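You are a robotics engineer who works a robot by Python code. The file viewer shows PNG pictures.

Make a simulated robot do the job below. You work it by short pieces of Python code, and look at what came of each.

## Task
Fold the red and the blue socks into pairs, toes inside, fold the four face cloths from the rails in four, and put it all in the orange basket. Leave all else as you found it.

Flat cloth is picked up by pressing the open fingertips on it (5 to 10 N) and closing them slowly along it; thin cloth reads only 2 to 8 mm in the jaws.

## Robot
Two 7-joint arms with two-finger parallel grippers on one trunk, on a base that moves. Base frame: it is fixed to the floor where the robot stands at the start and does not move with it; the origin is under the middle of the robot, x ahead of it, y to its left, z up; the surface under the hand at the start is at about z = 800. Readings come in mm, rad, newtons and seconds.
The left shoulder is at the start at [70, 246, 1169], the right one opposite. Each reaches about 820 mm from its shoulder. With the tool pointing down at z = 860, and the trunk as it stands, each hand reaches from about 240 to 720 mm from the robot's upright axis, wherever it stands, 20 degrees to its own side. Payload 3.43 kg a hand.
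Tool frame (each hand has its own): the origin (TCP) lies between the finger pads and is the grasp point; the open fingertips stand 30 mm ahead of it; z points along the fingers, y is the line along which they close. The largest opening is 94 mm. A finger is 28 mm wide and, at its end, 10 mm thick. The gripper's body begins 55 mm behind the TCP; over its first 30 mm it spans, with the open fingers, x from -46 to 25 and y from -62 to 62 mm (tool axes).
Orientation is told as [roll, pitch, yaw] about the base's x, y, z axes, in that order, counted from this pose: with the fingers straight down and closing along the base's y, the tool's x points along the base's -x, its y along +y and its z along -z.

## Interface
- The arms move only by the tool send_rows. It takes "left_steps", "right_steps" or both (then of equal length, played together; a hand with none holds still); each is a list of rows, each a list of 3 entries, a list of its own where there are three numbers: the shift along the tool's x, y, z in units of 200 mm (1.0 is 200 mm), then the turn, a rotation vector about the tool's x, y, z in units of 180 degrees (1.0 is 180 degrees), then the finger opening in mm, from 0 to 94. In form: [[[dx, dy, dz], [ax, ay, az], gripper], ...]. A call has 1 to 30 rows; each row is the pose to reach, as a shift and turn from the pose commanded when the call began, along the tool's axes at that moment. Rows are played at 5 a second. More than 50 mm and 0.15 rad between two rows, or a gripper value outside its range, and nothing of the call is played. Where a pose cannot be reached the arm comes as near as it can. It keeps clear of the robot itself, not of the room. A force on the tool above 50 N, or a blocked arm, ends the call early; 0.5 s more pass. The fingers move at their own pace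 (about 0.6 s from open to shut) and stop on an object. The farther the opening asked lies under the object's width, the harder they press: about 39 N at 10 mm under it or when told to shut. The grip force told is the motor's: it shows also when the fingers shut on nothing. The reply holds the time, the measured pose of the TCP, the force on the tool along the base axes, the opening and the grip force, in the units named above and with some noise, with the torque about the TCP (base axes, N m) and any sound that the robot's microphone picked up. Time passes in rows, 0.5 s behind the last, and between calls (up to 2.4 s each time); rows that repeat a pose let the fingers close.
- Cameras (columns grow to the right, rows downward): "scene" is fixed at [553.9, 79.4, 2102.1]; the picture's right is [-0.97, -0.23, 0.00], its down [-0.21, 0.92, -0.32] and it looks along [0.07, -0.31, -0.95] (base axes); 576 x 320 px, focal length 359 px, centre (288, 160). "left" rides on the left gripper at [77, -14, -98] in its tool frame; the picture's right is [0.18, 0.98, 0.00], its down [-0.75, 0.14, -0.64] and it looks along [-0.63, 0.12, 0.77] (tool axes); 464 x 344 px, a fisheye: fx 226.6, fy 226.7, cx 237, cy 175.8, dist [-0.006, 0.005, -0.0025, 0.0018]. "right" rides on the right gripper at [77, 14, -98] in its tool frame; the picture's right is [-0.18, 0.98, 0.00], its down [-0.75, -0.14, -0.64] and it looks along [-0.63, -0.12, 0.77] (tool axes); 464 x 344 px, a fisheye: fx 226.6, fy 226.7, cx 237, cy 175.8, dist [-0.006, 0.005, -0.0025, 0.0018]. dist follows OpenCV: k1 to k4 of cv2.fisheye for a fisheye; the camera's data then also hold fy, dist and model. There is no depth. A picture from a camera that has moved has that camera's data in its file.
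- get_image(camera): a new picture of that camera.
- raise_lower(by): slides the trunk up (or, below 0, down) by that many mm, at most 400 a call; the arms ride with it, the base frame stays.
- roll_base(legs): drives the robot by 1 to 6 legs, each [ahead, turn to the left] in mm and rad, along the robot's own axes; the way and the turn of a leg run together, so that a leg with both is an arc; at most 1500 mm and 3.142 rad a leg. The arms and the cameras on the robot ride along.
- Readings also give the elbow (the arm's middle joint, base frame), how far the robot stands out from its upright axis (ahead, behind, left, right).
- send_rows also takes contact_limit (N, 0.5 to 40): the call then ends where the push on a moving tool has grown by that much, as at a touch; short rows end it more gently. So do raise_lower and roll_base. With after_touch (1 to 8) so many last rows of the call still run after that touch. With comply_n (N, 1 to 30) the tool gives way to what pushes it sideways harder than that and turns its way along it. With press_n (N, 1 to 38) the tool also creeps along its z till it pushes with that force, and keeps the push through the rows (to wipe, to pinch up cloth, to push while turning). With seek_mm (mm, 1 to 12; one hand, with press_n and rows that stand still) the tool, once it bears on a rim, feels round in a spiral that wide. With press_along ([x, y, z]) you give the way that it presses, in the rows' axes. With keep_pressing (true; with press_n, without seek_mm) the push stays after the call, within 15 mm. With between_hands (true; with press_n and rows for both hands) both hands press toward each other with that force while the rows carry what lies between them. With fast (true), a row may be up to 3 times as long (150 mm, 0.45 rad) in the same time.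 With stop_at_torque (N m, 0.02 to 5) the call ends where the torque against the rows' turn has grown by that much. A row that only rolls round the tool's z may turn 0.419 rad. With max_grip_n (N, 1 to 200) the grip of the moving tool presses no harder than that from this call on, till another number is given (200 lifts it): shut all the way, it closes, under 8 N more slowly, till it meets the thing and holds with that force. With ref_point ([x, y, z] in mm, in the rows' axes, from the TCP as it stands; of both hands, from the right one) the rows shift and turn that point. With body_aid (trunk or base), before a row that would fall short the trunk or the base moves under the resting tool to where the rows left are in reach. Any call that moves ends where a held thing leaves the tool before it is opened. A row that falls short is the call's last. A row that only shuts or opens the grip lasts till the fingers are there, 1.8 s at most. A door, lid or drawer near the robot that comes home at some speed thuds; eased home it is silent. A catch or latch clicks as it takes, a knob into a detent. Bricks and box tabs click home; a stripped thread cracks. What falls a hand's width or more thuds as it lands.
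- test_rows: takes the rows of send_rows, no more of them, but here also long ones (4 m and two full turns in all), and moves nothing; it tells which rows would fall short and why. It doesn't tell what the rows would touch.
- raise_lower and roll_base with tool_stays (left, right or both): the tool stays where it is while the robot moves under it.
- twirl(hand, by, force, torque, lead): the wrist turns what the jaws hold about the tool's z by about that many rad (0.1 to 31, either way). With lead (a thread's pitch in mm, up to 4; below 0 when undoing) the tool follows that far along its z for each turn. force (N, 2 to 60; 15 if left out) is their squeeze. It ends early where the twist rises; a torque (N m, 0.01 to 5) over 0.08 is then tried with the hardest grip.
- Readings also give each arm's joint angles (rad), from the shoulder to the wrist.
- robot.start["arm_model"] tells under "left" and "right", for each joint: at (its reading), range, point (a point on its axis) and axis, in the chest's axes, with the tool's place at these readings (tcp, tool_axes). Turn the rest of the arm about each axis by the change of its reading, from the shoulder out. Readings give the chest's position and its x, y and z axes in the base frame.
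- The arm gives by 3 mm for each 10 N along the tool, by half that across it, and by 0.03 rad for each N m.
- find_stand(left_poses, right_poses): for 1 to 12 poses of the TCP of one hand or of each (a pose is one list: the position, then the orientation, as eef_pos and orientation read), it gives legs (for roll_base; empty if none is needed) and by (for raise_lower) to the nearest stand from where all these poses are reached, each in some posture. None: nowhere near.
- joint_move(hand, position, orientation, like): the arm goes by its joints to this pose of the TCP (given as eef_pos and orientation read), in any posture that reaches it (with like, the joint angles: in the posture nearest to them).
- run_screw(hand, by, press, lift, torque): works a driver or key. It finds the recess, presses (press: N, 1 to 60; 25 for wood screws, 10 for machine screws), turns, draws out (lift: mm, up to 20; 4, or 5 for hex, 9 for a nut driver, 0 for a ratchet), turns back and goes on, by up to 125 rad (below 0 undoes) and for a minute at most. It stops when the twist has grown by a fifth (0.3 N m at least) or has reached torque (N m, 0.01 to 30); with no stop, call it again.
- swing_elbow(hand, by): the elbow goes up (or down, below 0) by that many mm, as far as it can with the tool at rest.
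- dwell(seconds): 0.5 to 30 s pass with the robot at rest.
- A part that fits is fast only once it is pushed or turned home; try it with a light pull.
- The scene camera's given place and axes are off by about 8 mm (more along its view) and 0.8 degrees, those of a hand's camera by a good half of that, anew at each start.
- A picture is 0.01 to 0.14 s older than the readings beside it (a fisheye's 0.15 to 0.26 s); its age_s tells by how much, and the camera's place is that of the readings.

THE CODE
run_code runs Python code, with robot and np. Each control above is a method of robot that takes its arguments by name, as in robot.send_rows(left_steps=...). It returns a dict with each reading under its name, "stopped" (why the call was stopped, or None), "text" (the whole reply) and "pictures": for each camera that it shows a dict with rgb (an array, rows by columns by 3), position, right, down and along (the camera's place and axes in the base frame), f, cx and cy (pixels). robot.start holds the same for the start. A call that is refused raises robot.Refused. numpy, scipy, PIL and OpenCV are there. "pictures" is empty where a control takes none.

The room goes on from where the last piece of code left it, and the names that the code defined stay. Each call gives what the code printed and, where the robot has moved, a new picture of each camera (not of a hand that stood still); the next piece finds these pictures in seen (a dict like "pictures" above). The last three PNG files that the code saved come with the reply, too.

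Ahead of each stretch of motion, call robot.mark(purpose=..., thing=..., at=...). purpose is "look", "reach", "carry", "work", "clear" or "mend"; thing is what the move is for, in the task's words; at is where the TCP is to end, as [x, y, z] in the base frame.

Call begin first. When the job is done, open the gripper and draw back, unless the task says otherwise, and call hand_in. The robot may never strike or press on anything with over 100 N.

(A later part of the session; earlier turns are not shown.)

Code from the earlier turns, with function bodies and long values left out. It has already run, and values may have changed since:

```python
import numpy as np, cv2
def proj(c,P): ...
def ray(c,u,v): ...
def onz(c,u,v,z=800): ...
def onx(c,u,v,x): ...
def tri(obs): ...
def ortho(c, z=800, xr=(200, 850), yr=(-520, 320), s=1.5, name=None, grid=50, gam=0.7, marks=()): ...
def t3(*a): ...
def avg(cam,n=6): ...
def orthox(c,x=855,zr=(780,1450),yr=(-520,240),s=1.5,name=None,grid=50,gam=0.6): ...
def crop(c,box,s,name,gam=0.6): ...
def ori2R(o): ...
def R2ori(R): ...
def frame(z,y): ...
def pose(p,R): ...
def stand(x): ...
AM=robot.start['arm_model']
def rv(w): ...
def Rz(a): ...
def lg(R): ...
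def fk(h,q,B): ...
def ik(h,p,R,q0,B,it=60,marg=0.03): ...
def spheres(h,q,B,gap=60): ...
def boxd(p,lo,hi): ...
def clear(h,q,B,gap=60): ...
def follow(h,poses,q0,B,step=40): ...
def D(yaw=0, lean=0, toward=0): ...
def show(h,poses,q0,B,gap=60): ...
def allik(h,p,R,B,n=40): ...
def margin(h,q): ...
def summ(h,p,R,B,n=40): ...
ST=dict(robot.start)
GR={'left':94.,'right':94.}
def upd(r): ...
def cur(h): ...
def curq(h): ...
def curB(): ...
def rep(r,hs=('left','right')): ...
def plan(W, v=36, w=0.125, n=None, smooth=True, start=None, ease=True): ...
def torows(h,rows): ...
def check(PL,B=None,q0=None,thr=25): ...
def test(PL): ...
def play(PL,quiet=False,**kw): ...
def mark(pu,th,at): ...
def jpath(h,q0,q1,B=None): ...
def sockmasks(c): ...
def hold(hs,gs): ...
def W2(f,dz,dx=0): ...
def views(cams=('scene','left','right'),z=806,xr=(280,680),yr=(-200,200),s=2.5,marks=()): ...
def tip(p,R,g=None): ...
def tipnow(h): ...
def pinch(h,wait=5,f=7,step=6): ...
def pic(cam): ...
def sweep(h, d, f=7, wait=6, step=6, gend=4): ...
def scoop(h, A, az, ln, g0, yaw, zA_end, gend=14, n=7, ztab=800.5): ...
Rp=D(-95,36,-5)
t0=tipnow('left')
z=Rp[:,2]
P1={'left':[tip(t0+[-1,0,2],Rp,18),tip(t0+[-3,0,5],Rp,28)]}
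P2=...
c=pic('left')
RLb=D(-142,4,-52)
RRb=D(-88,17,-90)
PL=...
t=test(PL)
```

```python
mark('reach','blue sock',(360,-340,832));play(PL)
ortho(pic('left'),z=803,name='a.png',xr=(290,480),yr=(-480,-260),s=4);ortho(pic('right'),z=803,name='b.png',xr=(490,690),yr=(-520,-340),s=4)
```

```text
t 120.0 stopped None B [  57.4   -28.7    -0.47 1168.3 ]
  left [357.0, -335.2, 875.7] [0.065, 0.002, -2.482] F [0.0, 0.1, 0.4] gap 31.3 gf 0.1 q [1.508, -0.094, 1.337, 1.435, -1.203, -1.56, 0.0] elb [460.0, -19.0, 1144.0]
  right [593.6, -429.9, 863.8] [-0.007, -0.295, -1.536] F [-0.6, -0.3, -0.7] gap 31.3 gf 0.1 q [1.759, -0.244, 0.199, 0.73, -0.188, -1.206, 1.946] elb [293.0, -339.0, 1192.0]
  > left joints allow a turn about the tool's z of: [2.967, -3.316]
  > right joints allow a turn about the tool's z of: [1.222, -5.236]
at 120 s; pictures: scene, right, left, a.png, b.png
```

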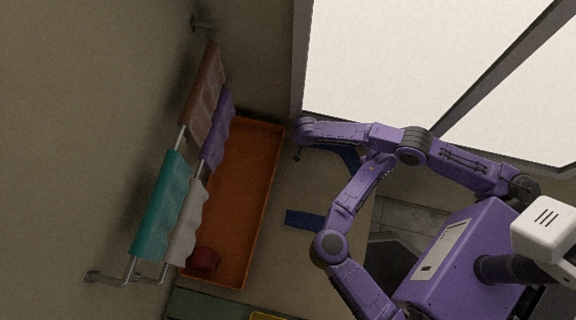

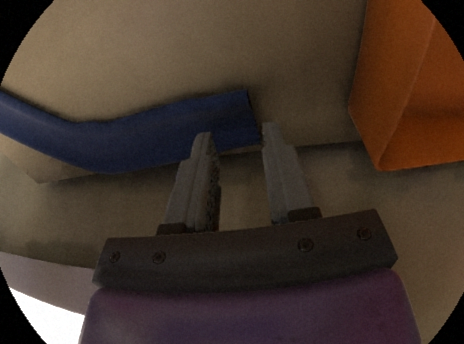

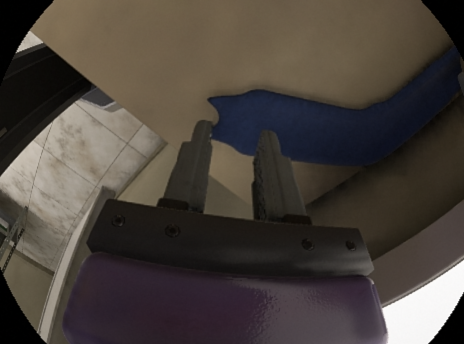

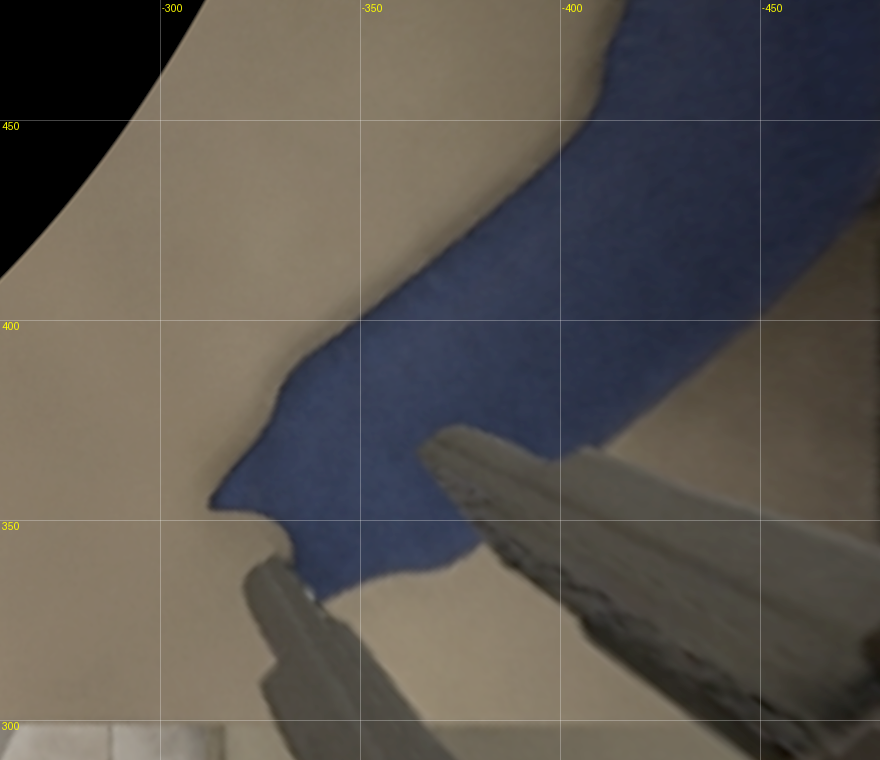

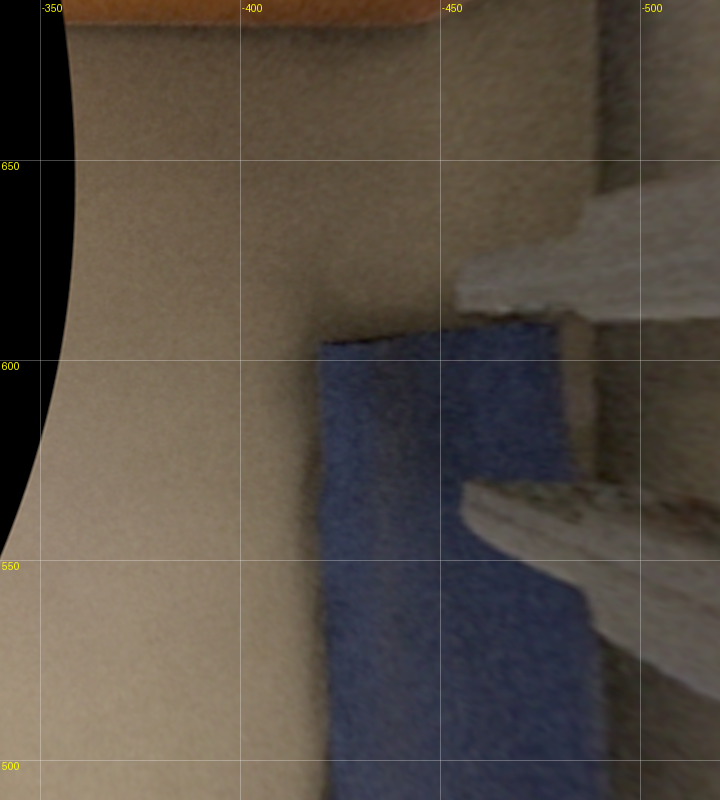

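```python
def sweep(h,d,f=7,wait=3,step=6,gend=4,frac=1.0):
    for i in range(3):
        if i>0 or wait: r=play(hold([h],[None]*max(wait,3)),press_n=f,quiet=True)
        print('touch',tipnow(h),ST[h+'_contact_force'])
        if ST[h+'_contact_force'][2]>f*0.55: break
    p,R=cur(h);g=GR[h];d=np.array(d,float);y=R[:,1]*np.sign(R[:,1]@d)
    n=max(1,int(np.ceil((g-12)/step)));gs=list(np.linspace(g,12,n+1)[1:])+[0,0,0]
    yh=y.copy();yh[2]=0;yh/=np.linalg.norm(yh)
    r=play({h:[(p+yh*frac*(g-max(a,gend))/2,R,a) for a in gs]},press_n=f);print('tip',tipnow(h));return r
RRb=D(-87,17,-90)
PL=plan({'left':[tip((356,-341,815),RLb,30),tip((356,-341,803),RLb,30)],'right':[tip((592,-441,817),RRb,30),tip((592,-441,806),RRb,30)]},v=14)
check(PL);mark('reach','blue sock',(355,-340,832));play(PL)
r=sweep('left',(0.62,-0.78,0))
r=sweep('right',(-1,0,0))
```

```text
left 5 rows err 0 q_end [ 1.42 -0.13  1.29  1.36 -1.3  -1.49 -0.04] elb [ 451.  -25. 1119.] {}
right 5 rows err 0 q_end [ 1.67 -0.25  0.18  0.65 -0.21 -1.19  1.92] elb [ 294. -339. 1166.] {'frame': (13, 'body')}
arm-arm (-9, 0, 'fore', 'fore')
t 121.7 stopped None B [  57.4   -28.9    -0.47 1167.7 ]
  left [355.5, -340.3, 832.9] [0.07, -0.002, -2.478] F [-0.1, -0.1, 0.9] gap 30.4 gf 0.1 q [1.428, -0.129, 1.288, 1.36, -1.292, -1.485, -0.04] elb [451.0, -25.0, 1119.0]
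  right [592.2, -432.0, 835.0] [-0.016, -0.295, -1.517] F [-0.6, -0.4, 0.3] gap 31.3 gf 0.0 q [1.67, -0.248, 0.18, 0.654, -0.201, -1.194, 1.922] elb [294.0, -339.0, 1167.0]
  > left joints allow a turn about the tool's z of: [2.967, -3.142]
  > right joints allow a turn about the tool's z of: [1.222, -5.061]
touch [ 356.64 -341.99  802.57] [0.9, 0.3, 7.7]
t 123.8 stopped None B [  56.9   -28.3    -0.47 1167.7 ]
  left [363.1, -350.5, 831.8] [0.072, -0.002, -2.473] F [-1.9, 1.5, 6.3] gap 1.9 gf 39.6 q [1.421, -0.159, 1.29, 1.288, -1.279, -1.48, -0.08] elb [445.0, -31.0, 1118.0]
  > left joints allow a turn about the tool's z of: [2.967, -3.316]
tip [ 364.39 -352.23  801.88]
touch [ 591.96 -440.84  805.9 ] [-0.7, 0.7, 6.6]
t 126.3 stopped None B [  56.4   -27.8    -0.47 1167.7 ]
  right [580.3, -433.5, 834.9] [-0.009, -0.3, -1.518] F [1.8, 0.3, 7.7] gap 3.1 gf 5.0 q [1.74, -0.241, 0.166, 0.792, -0.223, -1.103, 1.922] elb [293.0, -341.0, 1186.0]
  > right joints allow a turn about the tool's z of: [1.222, -5.236]
tip [ 580.5  -442.37  806.24]
at 126 s; pictures: scene, right, left
```

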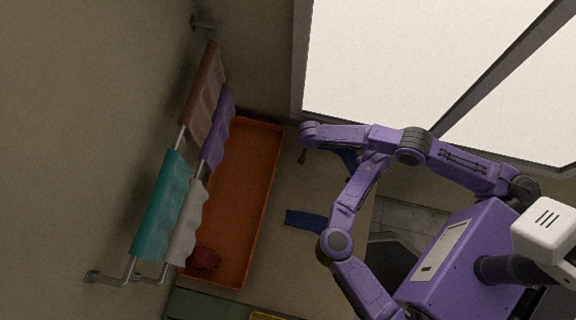

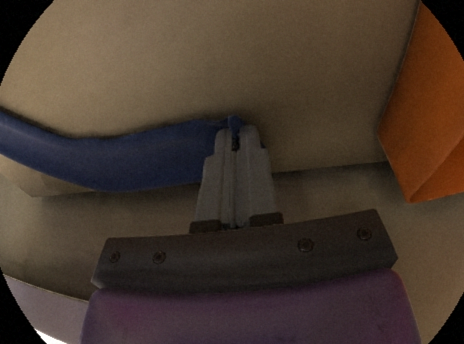

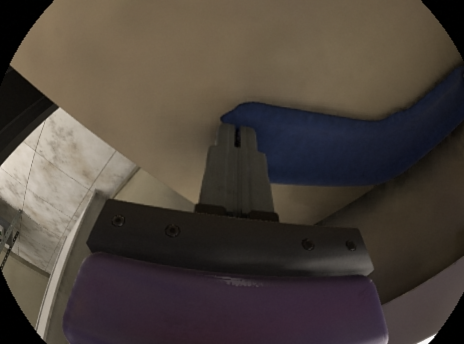

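```python
oL=tipnow('left');oR=tipnow('right');tL=np.array([366,-29,oL[2]]);tR=np.array([578,-129,oR[2]])
def W2(f,dz,dx=0):
    return tip(oL+(tL-oL)*f+[dx,0,dz],D(-142-3*f,4,-52),0),tip(oR+(tR-oR)*f+[dx,0,dz],D(-87-3*f,17-9*f,-90+70*f),0)
ws=[W2(.03,25),W2(.2,70),W2(.55,105,-4),W2(.86,88,-16)]
PL=plan({'left':[w[0] for w in ws],'right':[w[1] for w in ws]},v=28)
check(PL);t=test(PL)
test(plan({'left':[w[0] for w in ws]+[W2(1,5)[0]],'right':[w[1] for w in ws]+[W2(1,5)[1]]}))
if 'every' in t:
    mark('carry','blue sock',tL+[0,0,35]);play(PL)
```

```text
left 13 rows err 7 q_end [ 1.71  0.73  1.23  2.48 -1.3  -1.58  0.18] elb [ 516.  209. 1190.] {}
right 13 rows err 0 q_end [ 2.13 -0.37  0.66  1.25 -0.38 -1.    2.43] elb [ 273. -276. 1288.] {'frame': (14, 'body')}
arm-arm (10, 0, 'fore', 'fore')
test: every row is in reach
test: left hand would fall short: row 11, 12 (row 11: joint 4 at its end (1 is at the shoulder); short by 8.0 mm and 0.0 rad; another posture of the arm reaches the last pose; with body_aid the robot looks for a place from which the rows are in reach)
t 129.4 stopped None B [  57.5   -29.2    -0.47 1168.3 ]
  left [349.7, -73.6, 917.9] [0.065, 0.002, -2.527] F [0.0, -0.7, 0.1] gap 1.9 gf 38.8 q [1.716, 0.74, 1.213, 2.501, -1.321, -1.566, 0.176] elb [516.0, 211.0, 1192.0]
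  right [557.5, -171.1, 919.4] [0.129, -0.08, -1.566] F [-0.5, -0.3, -0.7] gap 3.1 gf 5.0 q [2.079, -0.328, 0.719, 1.248, -0.487, -1.047, 2.489] elb [278.0, -291.0, 1279.0]
  > left joints allow a turn about the tool's z of: [3.316, -2.967]
  > right joints allow a turn about the tool's z of: [0.175, -5.934]
at 129 s; pictures: scene, right, left
```

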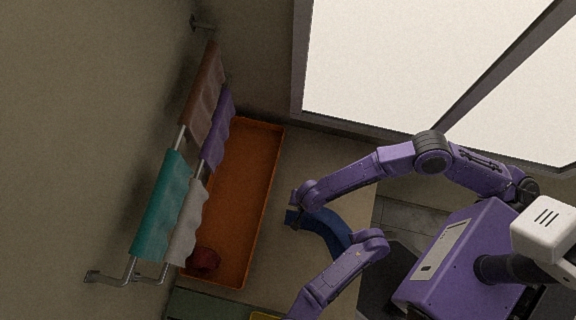

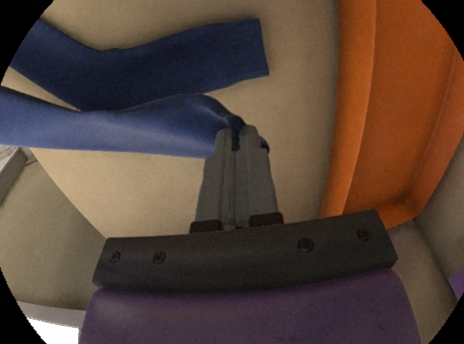

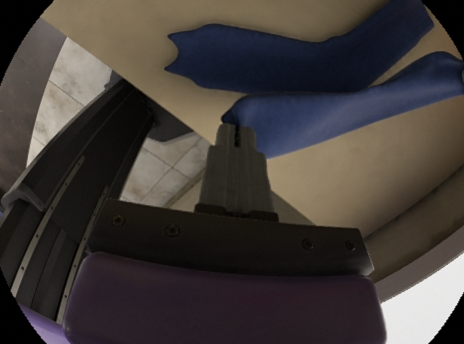

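```python
ws=[W2(.9,48,-9),W2(.96,20,-3),W2(1,6)]
PL=plan({'left':[w[0] for w in ws],'right':[w[1] for w in ws]},v=15)
check(PL);t=test(PL)
if 'every' in t:
    mark('carry','blue sock',tL+[0,0,35]);play(PL)
    V=views(z=808,xr=(290,680),yr=(-300,100)) if 0 else None
    for k,n in zip(('scene','left','right'),'abc'): ortho(pic(k),z=808,name=n+'.png',xr=(290,680),yr=(-300,100),s=2.5)
```

```text
left 8 rows err 5 q_end [ 1.45  0.93  1.09  2.48 -1.71 -1.51  0.04] elb [ 499.  267. 1132.] {}
right 8 rows err 0 q_end [ 1.69 -0.37  0.87  0.96 -0.82 -1.16  2.64] elb [ 300. -286. 1180.] {}
arm-arm (75, 0, 'fore', 'fore')
test: every row is in reach
t 131.7 stopped None B [  57.4   -29.     -0.47 1168.8 ]
  left [365.1, -26.6, 837.8] [0.075, 0.007, -2.527] F [0.0, -0.2, 1.3] gap 1.9 gf 38.9 q [1.534, 0.916, 1.014, 2.498, -1.728, -1.457, 0.056] elb [502.0, 262.0, 1146.0]
  right [574.3, -127.6, 842.5] [0.136, -0.044, -1.574] F [-0.5, -0.5, -0.4] gap 3.1 gf 5.6 q [1.71, -0.384, 0.836, 0.97, -0.785, -1.129, 2.616] elb [299.0, -283.0, 1185.0]
  > left joints allow a turn about the tool's z of: [3.142, -2.967]
  > right joints allow a turn about the tool's z of: [0.175, -5.76]
at 132 s; pictures: scene, right, left, a.png, b.png, c.png
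```

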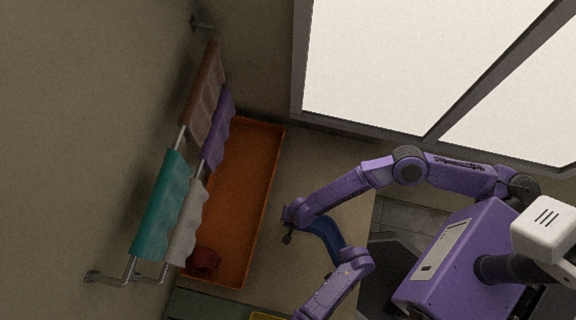

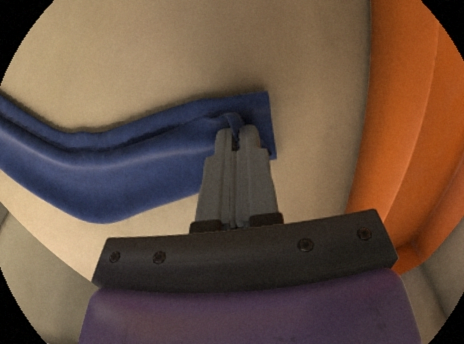

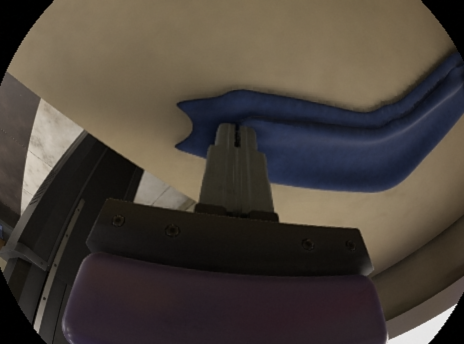

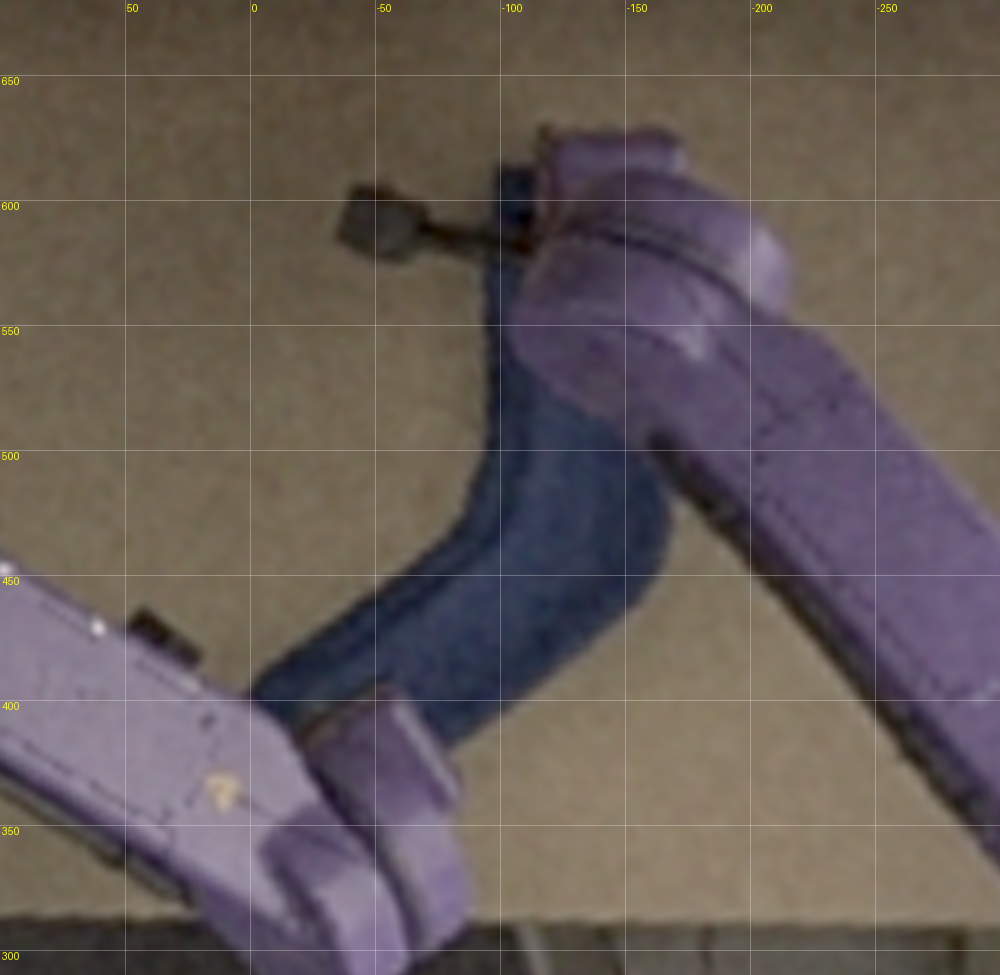

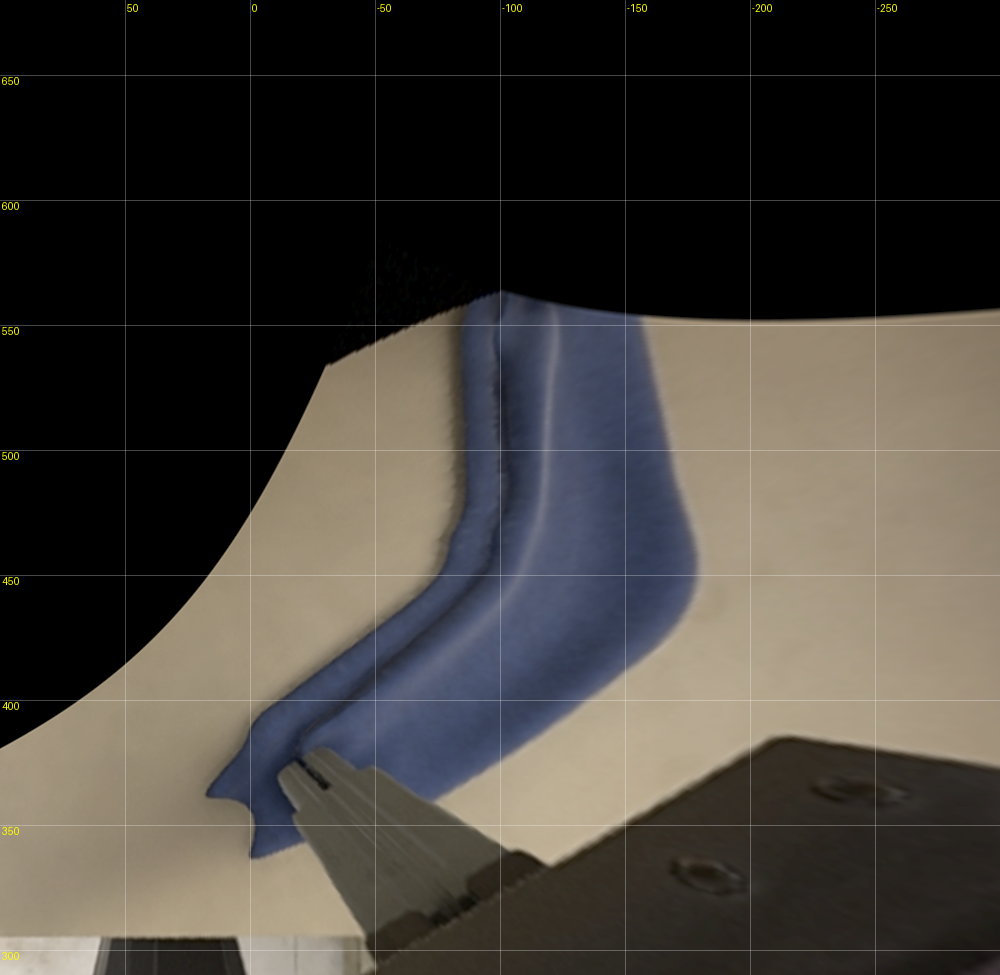

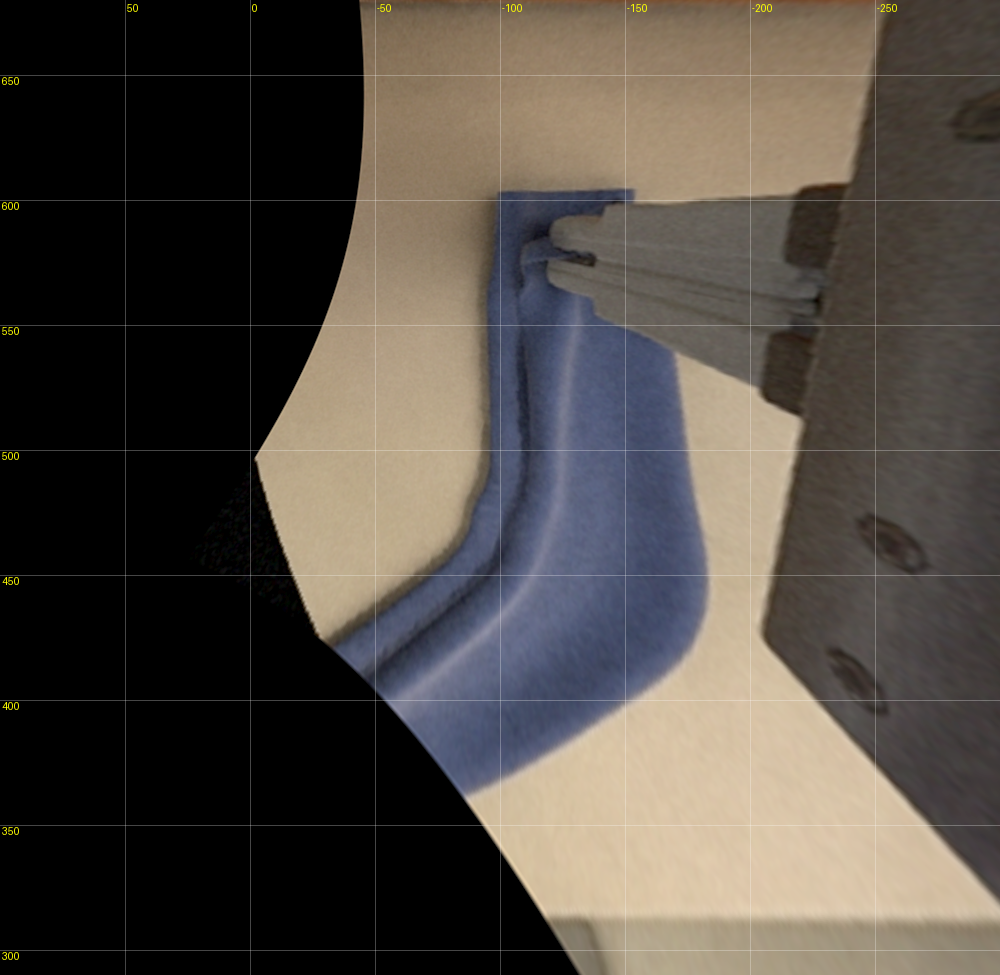

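```python
tl=tipnow('left');tr=tipnow('right');Rl=cur('left')[1];Rr=cur('right')[1]
Rt=D(-145,7,-55);d=np.array([-.57,.82,0]);A=np.array([373,-27,0.]);c=A+d*19
P1={'left':[tip(tl+d*4,Rl,12),tip(tl+d*9+[1,1,2],Rl,22),tip(tl+d*14+[3,2,5],Rt,32),tip(c+[0,0,813],Rt,38)],'right':[tip(tr+[4,0,0],Rr,12),tip(tr+[9,0,0],Rr,22),tip(tr+[12,0,2],Rr,28),tip(tr+[12,0,14],Rr,30)]}
P2=plan({'left':[tip(c+[0,0,811],Rt,38),tip(c+[0,0,807],Rt,38)],'right':[tip((580,-170,880),D(-85,8,-20),30),tip((560,-330,950),D(-80,15,0),30)]},start={h:P1[h][-1] for h in P1})
PL={h:P1[h]+P2[h] for h in P1};check(PL);t=test(PL)
if 'every' in t:
    mark('reach','blue socks',c+[0,0,835]);play(PL)
    crop(pic('left'),(130,60,380,200),5,'a.png')
```

```text
left 13 rows err 33 q_end [ 1.27  1.02  1.21  2.48 -1.8  -1.54 -0.02] elb [ 482.  292. 1107.] {}
right 13 rows err 0 q_end [ 1.98  0.34  1.02  1.51 -0.97 -1.17  2.3 ] elb [ 213. -464. 1266.] {'wallR': (-32, 'upper'), 'frame': (-50, 'upper')}
arm-arm (96, 0, 'fore', 'fore')
test: left hand would fall short: row 2, 3, 4, 5, 6, 7, 8, 9, 10, 11, 12, 13 (row 2: joint 4 at its end (1 is at the shoulder); short by 4.0 mm and 0.0 rad; the last pose is in reach with the trunk moved by 50.0 mm; with body_aid the robot looks for a place from which the rows are in reach)
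at 132 s; pictures: scene
```

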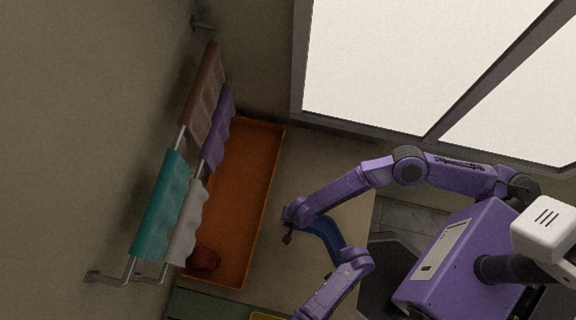

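```python
mark('reach','blue socks',(362,-11,835))
r=rep(robot.raise_lower(by=58,tool_stays='both'))
tl=tipnow('left');tr=tipnow('right');Rl=cur('left')[1];Rr=cur('right')[1]
P1={'left':[tip(tl+d*4,Rl,12),tip(tl+d*9+[1,1,2],Rl,22),tip(tl+d*14+[3,2,5],Rt,32),tip(c+[0,0,813],Rt,38)],'right':[tip(tr+[4,0,0],Rr,12),tip(tr+[9,0,0],Rr,22),tip(tr+[12,0,2],Rr,28),tip(tr+[12,0,14],Rr,30)]}
for e,Rx in [((600,-300,980),D(-60,25,-20)),((620,-330,1000),D(-60,30,-30)),((640,-330,1000),D(-90,30,-20))]:
    P2=plan({'left':[tip(c+[0,0,811],Rt,38),tip(c+[0,0,807],Rt,38)],'right':[tip((590,-170,880),D(-85,10,-20),30),tip(e,Rx,30)]},start={h:P1[h][-1] for h in P1})
    PL={h:P1[h]+P2[h] for h in P1};check(PL,thr=60);t=test(PL)
```

```text
t 133.2 stopped None B [  57.3   -28.8    -0.47 1226.5 ]
  left [365.4, -26.6, 837.7] [0.075, 0.007, -2.527] F [-0.6, -0.2, 0.9] gap 1.9 gf 39.1 q [1.381, 0.86, 0.976, 2.367, -1.918, -1.37, 0.04] elb [502.0, 251.0, 1171.0]
  right [574.4, -127.1, 841.6] [0.133, -0.044, -1.573] F [-0.6, -0.4, -0.2] gap 3.1 gf 4.8 q [1.499, -0.408, 0.843, 0.81, -0.929, -1.124, 2.594] elb [297.0, -274.0, 1189.0]
left 12 rows err 0 q_end [ 1.36  0.95  0.93  2.43 -2.05 -1.34  0.04] elb [ 491.  277. 1170.] {}
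right 12 rows err 0 q_end [ 1.74  0.25  1.22  1.46 -1.42 -1.29  2.24] elb [ 243. -448. 1266.] {'wallR': (-16, 'upper'), 'frame': (-34, 'upper')}
arm-arm (98, 0, 'fore', 'fore')
test: every row is in reach
left 13 rows err 0 q_end [ 1.36  0.95  0.93  2.43 -2.05 -1.34  0.04] elb [ 491.  277. 1170.] {}
right 13 rows err 0 q_end [ 1.78  0.22  1.19  1.4  -1.46 -1.32  2.24] elb [ 246. -442. 1276.] {'wallR': (-10, 'upper'), 'frame': (-28, 'upper')}
arm-arm (98, 0, 'fore', 'fore')
test: every row is in reach
left 13 rows err 0 q_end [ 1.36  0.95  0.93  2.43 -2.05 -1.34  0.04] elb [ 491.  277. 1170.] {}
right 13 rows err 0 q_end [ 1.76  0.22  1.2   1.33 -1.45 -1.2   2.66] elb [ 247. -441. 1272.] {'wallR': (-9, 'upper'), 'frame': (-27, 'upper')}
arm-arm (98, 0, 'fore', 'fore')
test: every row is in reach
at 133 s; pictures: scene
```

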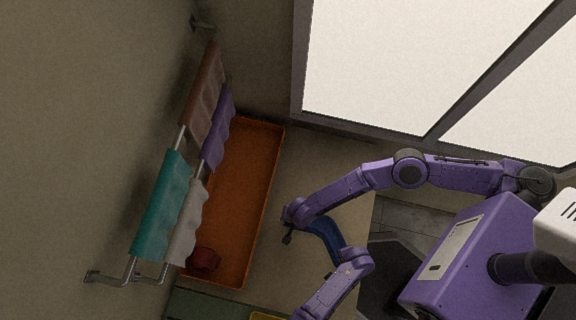

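```python
def ik3(h,p,R,j3,q0,B=None):
    B=B or curB();rg=AM[h]['range'].copy();AM[h]['range'][2]=[j3-0.0301,j3+0.0301]
    q=np.array(q0,float);q[2]=j3
    try: return ik(h,np.array(p,float),R,q,B,it=150)
    finally: AM[h]['range'][:]=rg
def jmove(h,p,R,q):
    return rep(robot.joint_move(hand=h,position=[float(a) for a in p],orientation=R2ori(R).tolist(),like=[float(a) for a in q]),(h,))
P2=plan({'left':[tip(c+[0,0,808],Rt,38)],'right':[tip((588,-140,865),D(-88,9,-20),30)]},start={h:P1[h][-1] for h in P1})
PL={h:P1[h]+P2[h] for h in P1};qe=check(PL,thr=60);t=test(PL)
pR=(590,-340,1010);RR=D(-70,22,-10)
q1,e=ik3('right',pR,RR,0.1,[2.2,0,0.1,1.4,0,-.6,1.6]);print(q1,e,fk('right',q1,curB())[2][3]);jpath('right',qe['right'],q1)
if 'every' in t:
    mark('reach','blue socks',c+[0,0,835]);play(PL)
    crop(pic('left'),(130,60,380,200),5,'a.png')
```

```text
left 7 rows err 0 q_end [ 1.36  0.95  0.93  2.43 -2.05 -1.35  0.04] elb [ 491.  277. 1171.] {}
right 7 rows err 0 q_end [ 1.47 -0.26  1.19  0.92 -1.19 -1.37  2.69] elb [ 296. -312. 1190.] {}
arm-arm (98, 0, 'fore', 'fore')
test: every row is in reach
[ 2.28 -0.37  0.1   1.38  0.48 -0.58  1.01] 23.06295692140683 [ 256.2  -284.04 1379.92]
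[ 584. -138.  895.] [ 571. -130.  896.] [ 559. -129.  896.] [ 550. -136.  897.] [ 545. -149.  899.] [ 544. -169.  904.] [ 548. -194.  912.] [ 556. -226.  926.] [ 567. -263.  946.] [ 580. -306.  973.] [ 592. -354. 1009.] {'frame': (59, 'body')}
t 135.6 stopped None B [  57.5   -29.1    -0.47 1227.  ]
  left [359.9, -8.4, 837.6] [0.119, -0.004, -2.536] F [0.2, 0.1, 0.2] gap 38.1 gf 0.1 q [1.368, 0.953, 0.927, 2.431, -2.049, -1.339, 0.028] elb [491.0, 277.0, 1172.0]
  right [584.2, -138.8, 895.5] [0.145, -0.061, -1.545] F [-0.6, -0.1, -0.9] gap 30.7 gf 0.0 q [1.435, -0.25, 1.257, 0.916, -1.248, -1.417, 2.704] elb [294.0, -314.0, 1181.0]
  > left joints allow a turn about the tool's z of: [4.363, -3.142]
  > right joints allow a turn about the tool's z of: [0.349, -5.585]
at 136 s; pictures: scene, right, left, a.png
```

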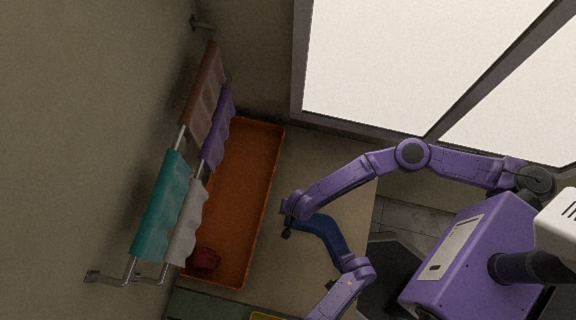

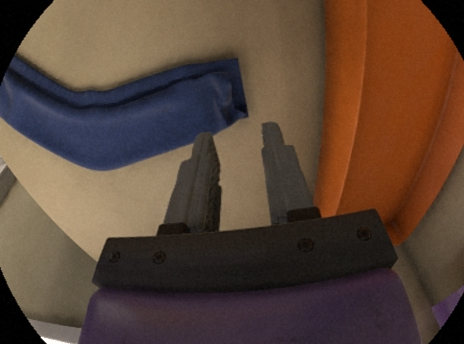

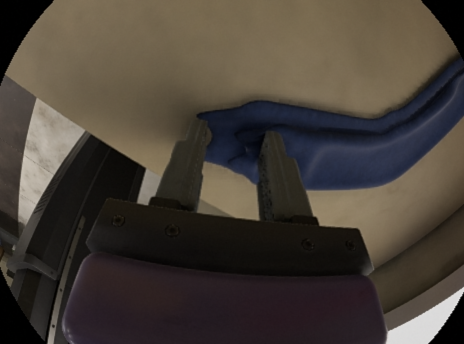

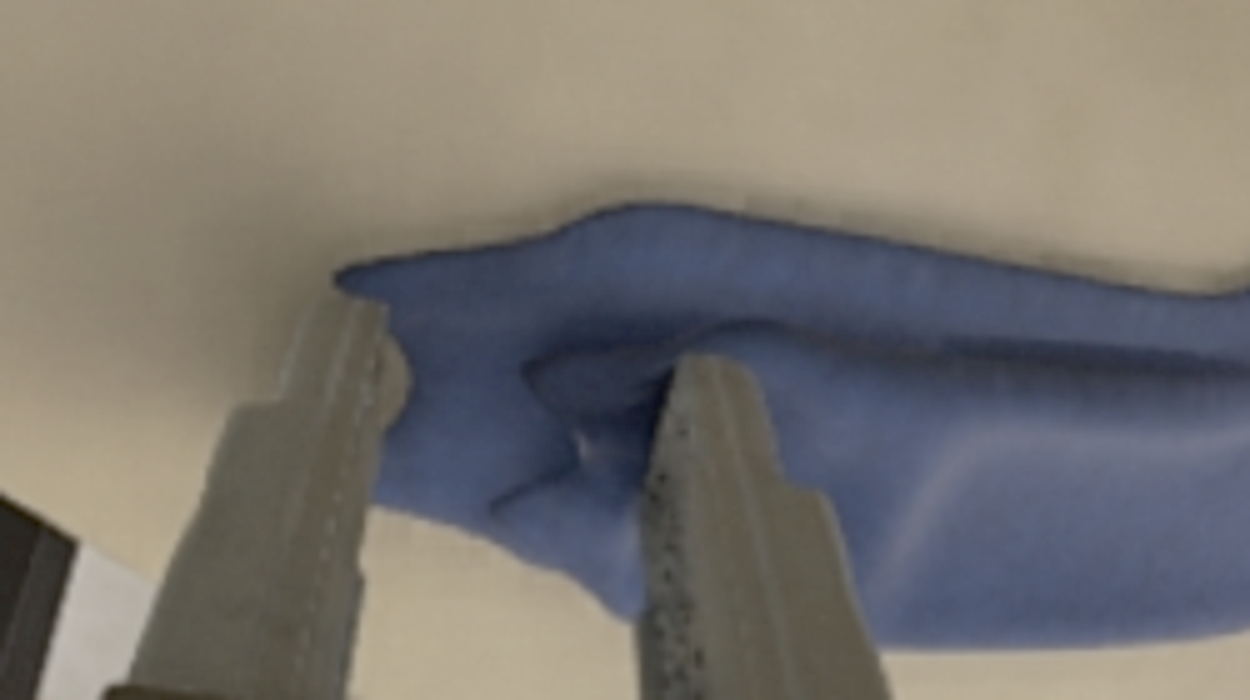

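```python
q1,e=ik3('right',pR,RR,0.3,[2.2,0,0.1,1.4,0,-.6,1.6]);print(q1,e,fk('right',q1,curB())[2][3]);jpath('right',curq('right'),q1)
assert e<2
mark('clear','blue sock',pR);jmove('right',pR,RR,q1)
mark('reach','blue socks',(372,-26,835))
r=sweep('left',(0.57,-0.82,0),wait=5)
crop(pic('left'),(130,60,380,200),5,'a.png')
t0=tipnow('left')
PL=plan({'left':[tip(t0+[2,-2,15],Rt,0),tip((397,-54,862),D(-141),0)]},v=18);check(PL)
mark('work','blue socks',(485,-125,850));play(PL)
crop(pic('left'),(130,40,380,200),5,'b.png')
```

```text
[ 2.27 -0.23  0.3   1.41 -0.1  -0.54  1.44] 0.01457088156212298 [ 250.15 -317.71 1385.78]
[ 584. -138.  896.] [ 580. -134.  903.] [ 576. -136.  908.] [ 572. -144.  912.] [ 570. -157.  917.] [ 569. -176.  924.] [ 571. -199.  932.] [ 574. -228.  945.] [ 579. -261.  961.] [ 585. -299.  983.] [ 590. -340. 1010.] {}
t 137.7 stopped None B [  57.7   -28.7    -0.47 1226.5 ]
  right [590.4, -340.4, 1010.0] [0.339, -0.189, -1.251] F [-1.4, -0.5, -1.0] gap 30.7 gf 0.0 q [2.267, -0.215, 0.316, 1.408, -0.14, -0.548, 1.461] elb [249.0, -323.0, 1385.0]
touch [362.26 -11.63 804.3 ] [0.4, 1.3, 6.9]
t 140.6 stopped None B [  56.9   -28.6    -0.47 1226.5 ]
  left [369.0, -22.6, 833.4] [0.12, -0.002, -2.533] F [-1.3, 1.6, 5.7] gap 4.7 gf 6.5 q [1.377, 0.899, 0.946, 2.379, -2.014, -1.321, 0.024] elb [498.0, 262.0, 1171.0]
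  > left joints allow a turn about the tool's z of: [4.363, -3.142]
tip [371.   -25.58 803.62]
left 6 rows err 0 q_end [ 1.56  0.82  1.07  2.32 -1.53 -1.44 -0.01] elb [ 511.  235. 1209.] {}
arm-arm (165, 5, 'fore', 'cam')
t 142.3 stopped None B [  57.5   -29.     -0.47 1227.1 ]
  left [398.7, -55.1, 890.5] [-0.007, -0.002, -2.459] F [-0.5, -0.2, 0.0] gap 4.0 gf 4.2 q [1.553, 0.813, 1.073, 2.306, -1.522, -1.433, -0.021] elb [512.0, 233.0, 1209.0]
  > left joints allow a turn about the tool's z of: [2.967, -2.967]
at 142 s; pictures: scene, right, left, a.png, b.png
```

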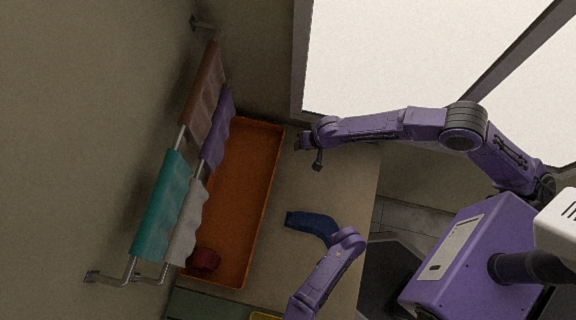

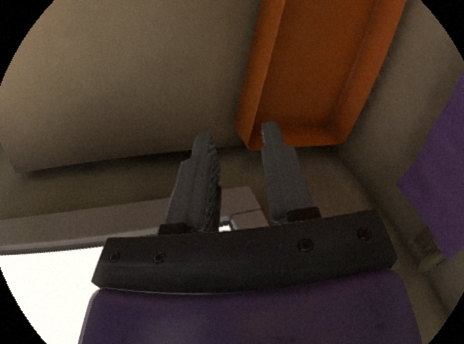

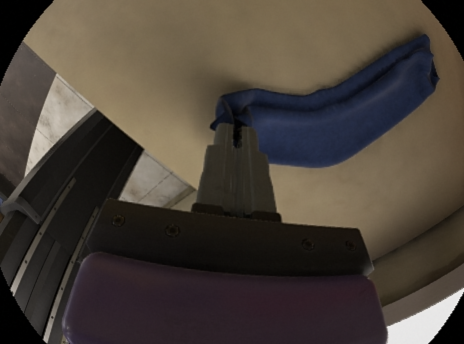

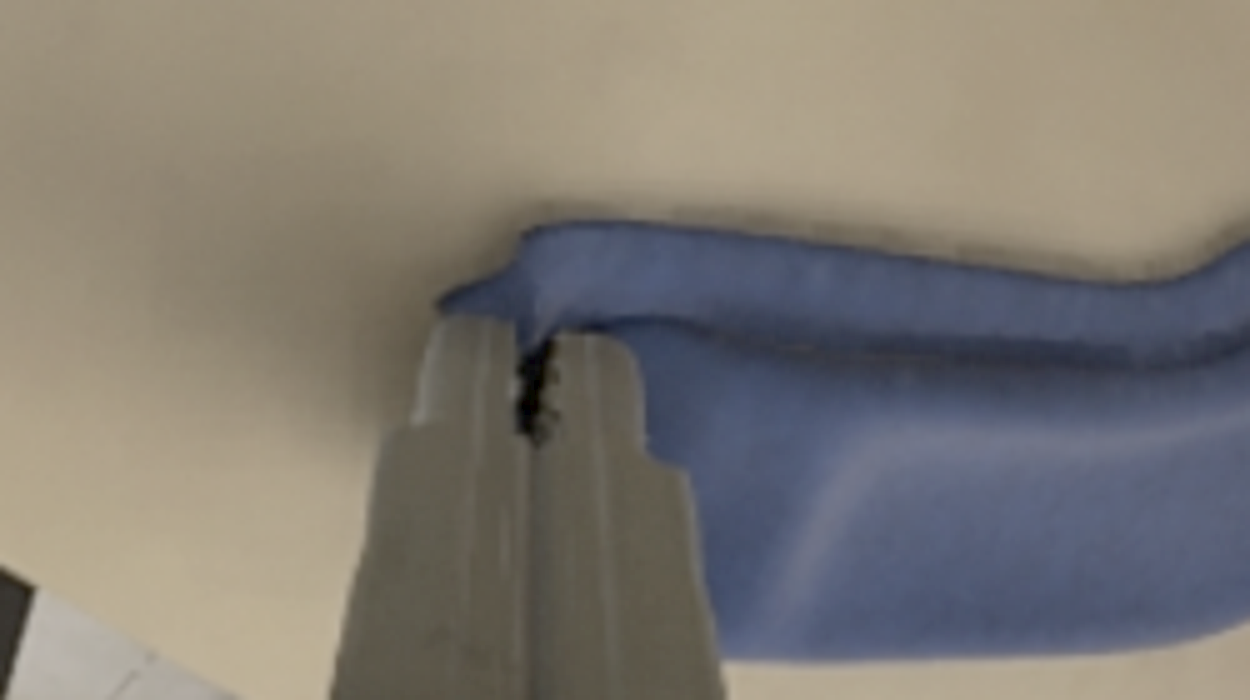

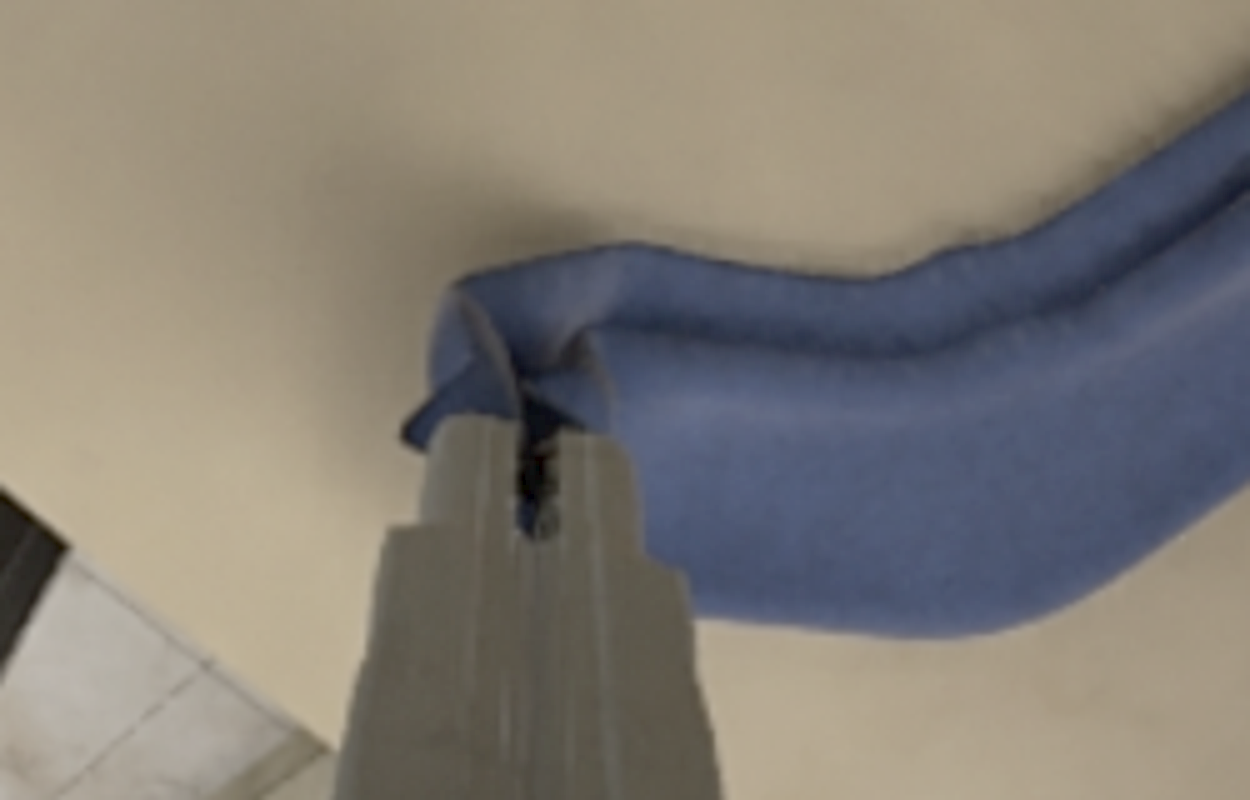

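```python
Re=D(-126,40,144)
PL=plan({'left':[tip((425,-82,872),D(-135,15,144),0),tip((452,-106,852),D(-129,30,144),0),tip((465,-116,824),Re,0)]},v=20,w=.1)
check(PL);t=test(PL)
if 'every' in t:
    mark('work','blue socks',tip((465,-116,824),Re)[0]);play(PL)
    crop(pic('left'),(100,40,380,220),4,'a.png')
    t0=tipnow('left');z=Re[:,2]
    P1={'left':[tip(t0+[0,0,2],Re,14),tip(t0+[0,0,5],Re,20)]}
    P2=plan({'left':[tip(t0-z*28+[0,0,4],Re,22),tip((530,-130,880),D(-108,22,155),32),tip((575,-128,860),D(-90,7,180),38)]},start={'left':P1['left'][-1]},v=28,w=.14)
    PL={'left':P1['left']+P2['left']};check(PL);t=test(PL)
    if 'every' in t:
        mark('reach','blue socks',(590,-128,835));play(PL)
        c=pic('left');ortho(c,z=808,name='b.png',xr=(350,700),yr=(-260,40),s=3);crop(c,(40,0,420,220),3,'c.png')
```

```text
left 9 rows err 0 q_end [ 1.39  0.27  1.1   1.18 -0.45 -1.91 -0.31] elb [ 504.   80. 1164.] {}
arm-arm (21, 5, 'fore', 'cam')
test: every row is in reach
t 144.7 stopped None B [  57.4   -28.7    -0.47 1226.6 ]
  left [479.7, -126.5, 847.2] [-0.689, -0.007, -2.199] F [0.3, -1.0, 2.9] gap 2.2 gf 39.3 q [1.401, 0.279, 1.098, 1.199, -0.461, -1.888, -0.318] elb [505.0, 82.0, 1165.0]
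  > left joints allow a turn about the tool's z of: [3.316, -4.014]
left 11 rows err 0 q_end [ 1.64  0.56  1.04  1.53 -0.98 -1.31  0.13] elb [ 522.  160. 1231.] {}
arm-arm (19, 4, 'fore', 'cam')
test: every row is in reach
t 147.6 stopped None B [  57.5   -28.8    -0.47 1227.3 ]
  left [578.7, -129.1, 889.8] [-0.12, 0.005, -1.571] F [-0.1, -0.1, 0.7] gap 38.8 gf 0.0 q [1.63, 0.559, 1.063, 1.524, -0.986, -1.33, 0.147] elb [522.0, 160.0, 1229.0]
  > left joints allow a turn about the tool's z of: [3.316, -4.014]
at 148 s; pictures: scene, left, a.png, b.png, c.png
```

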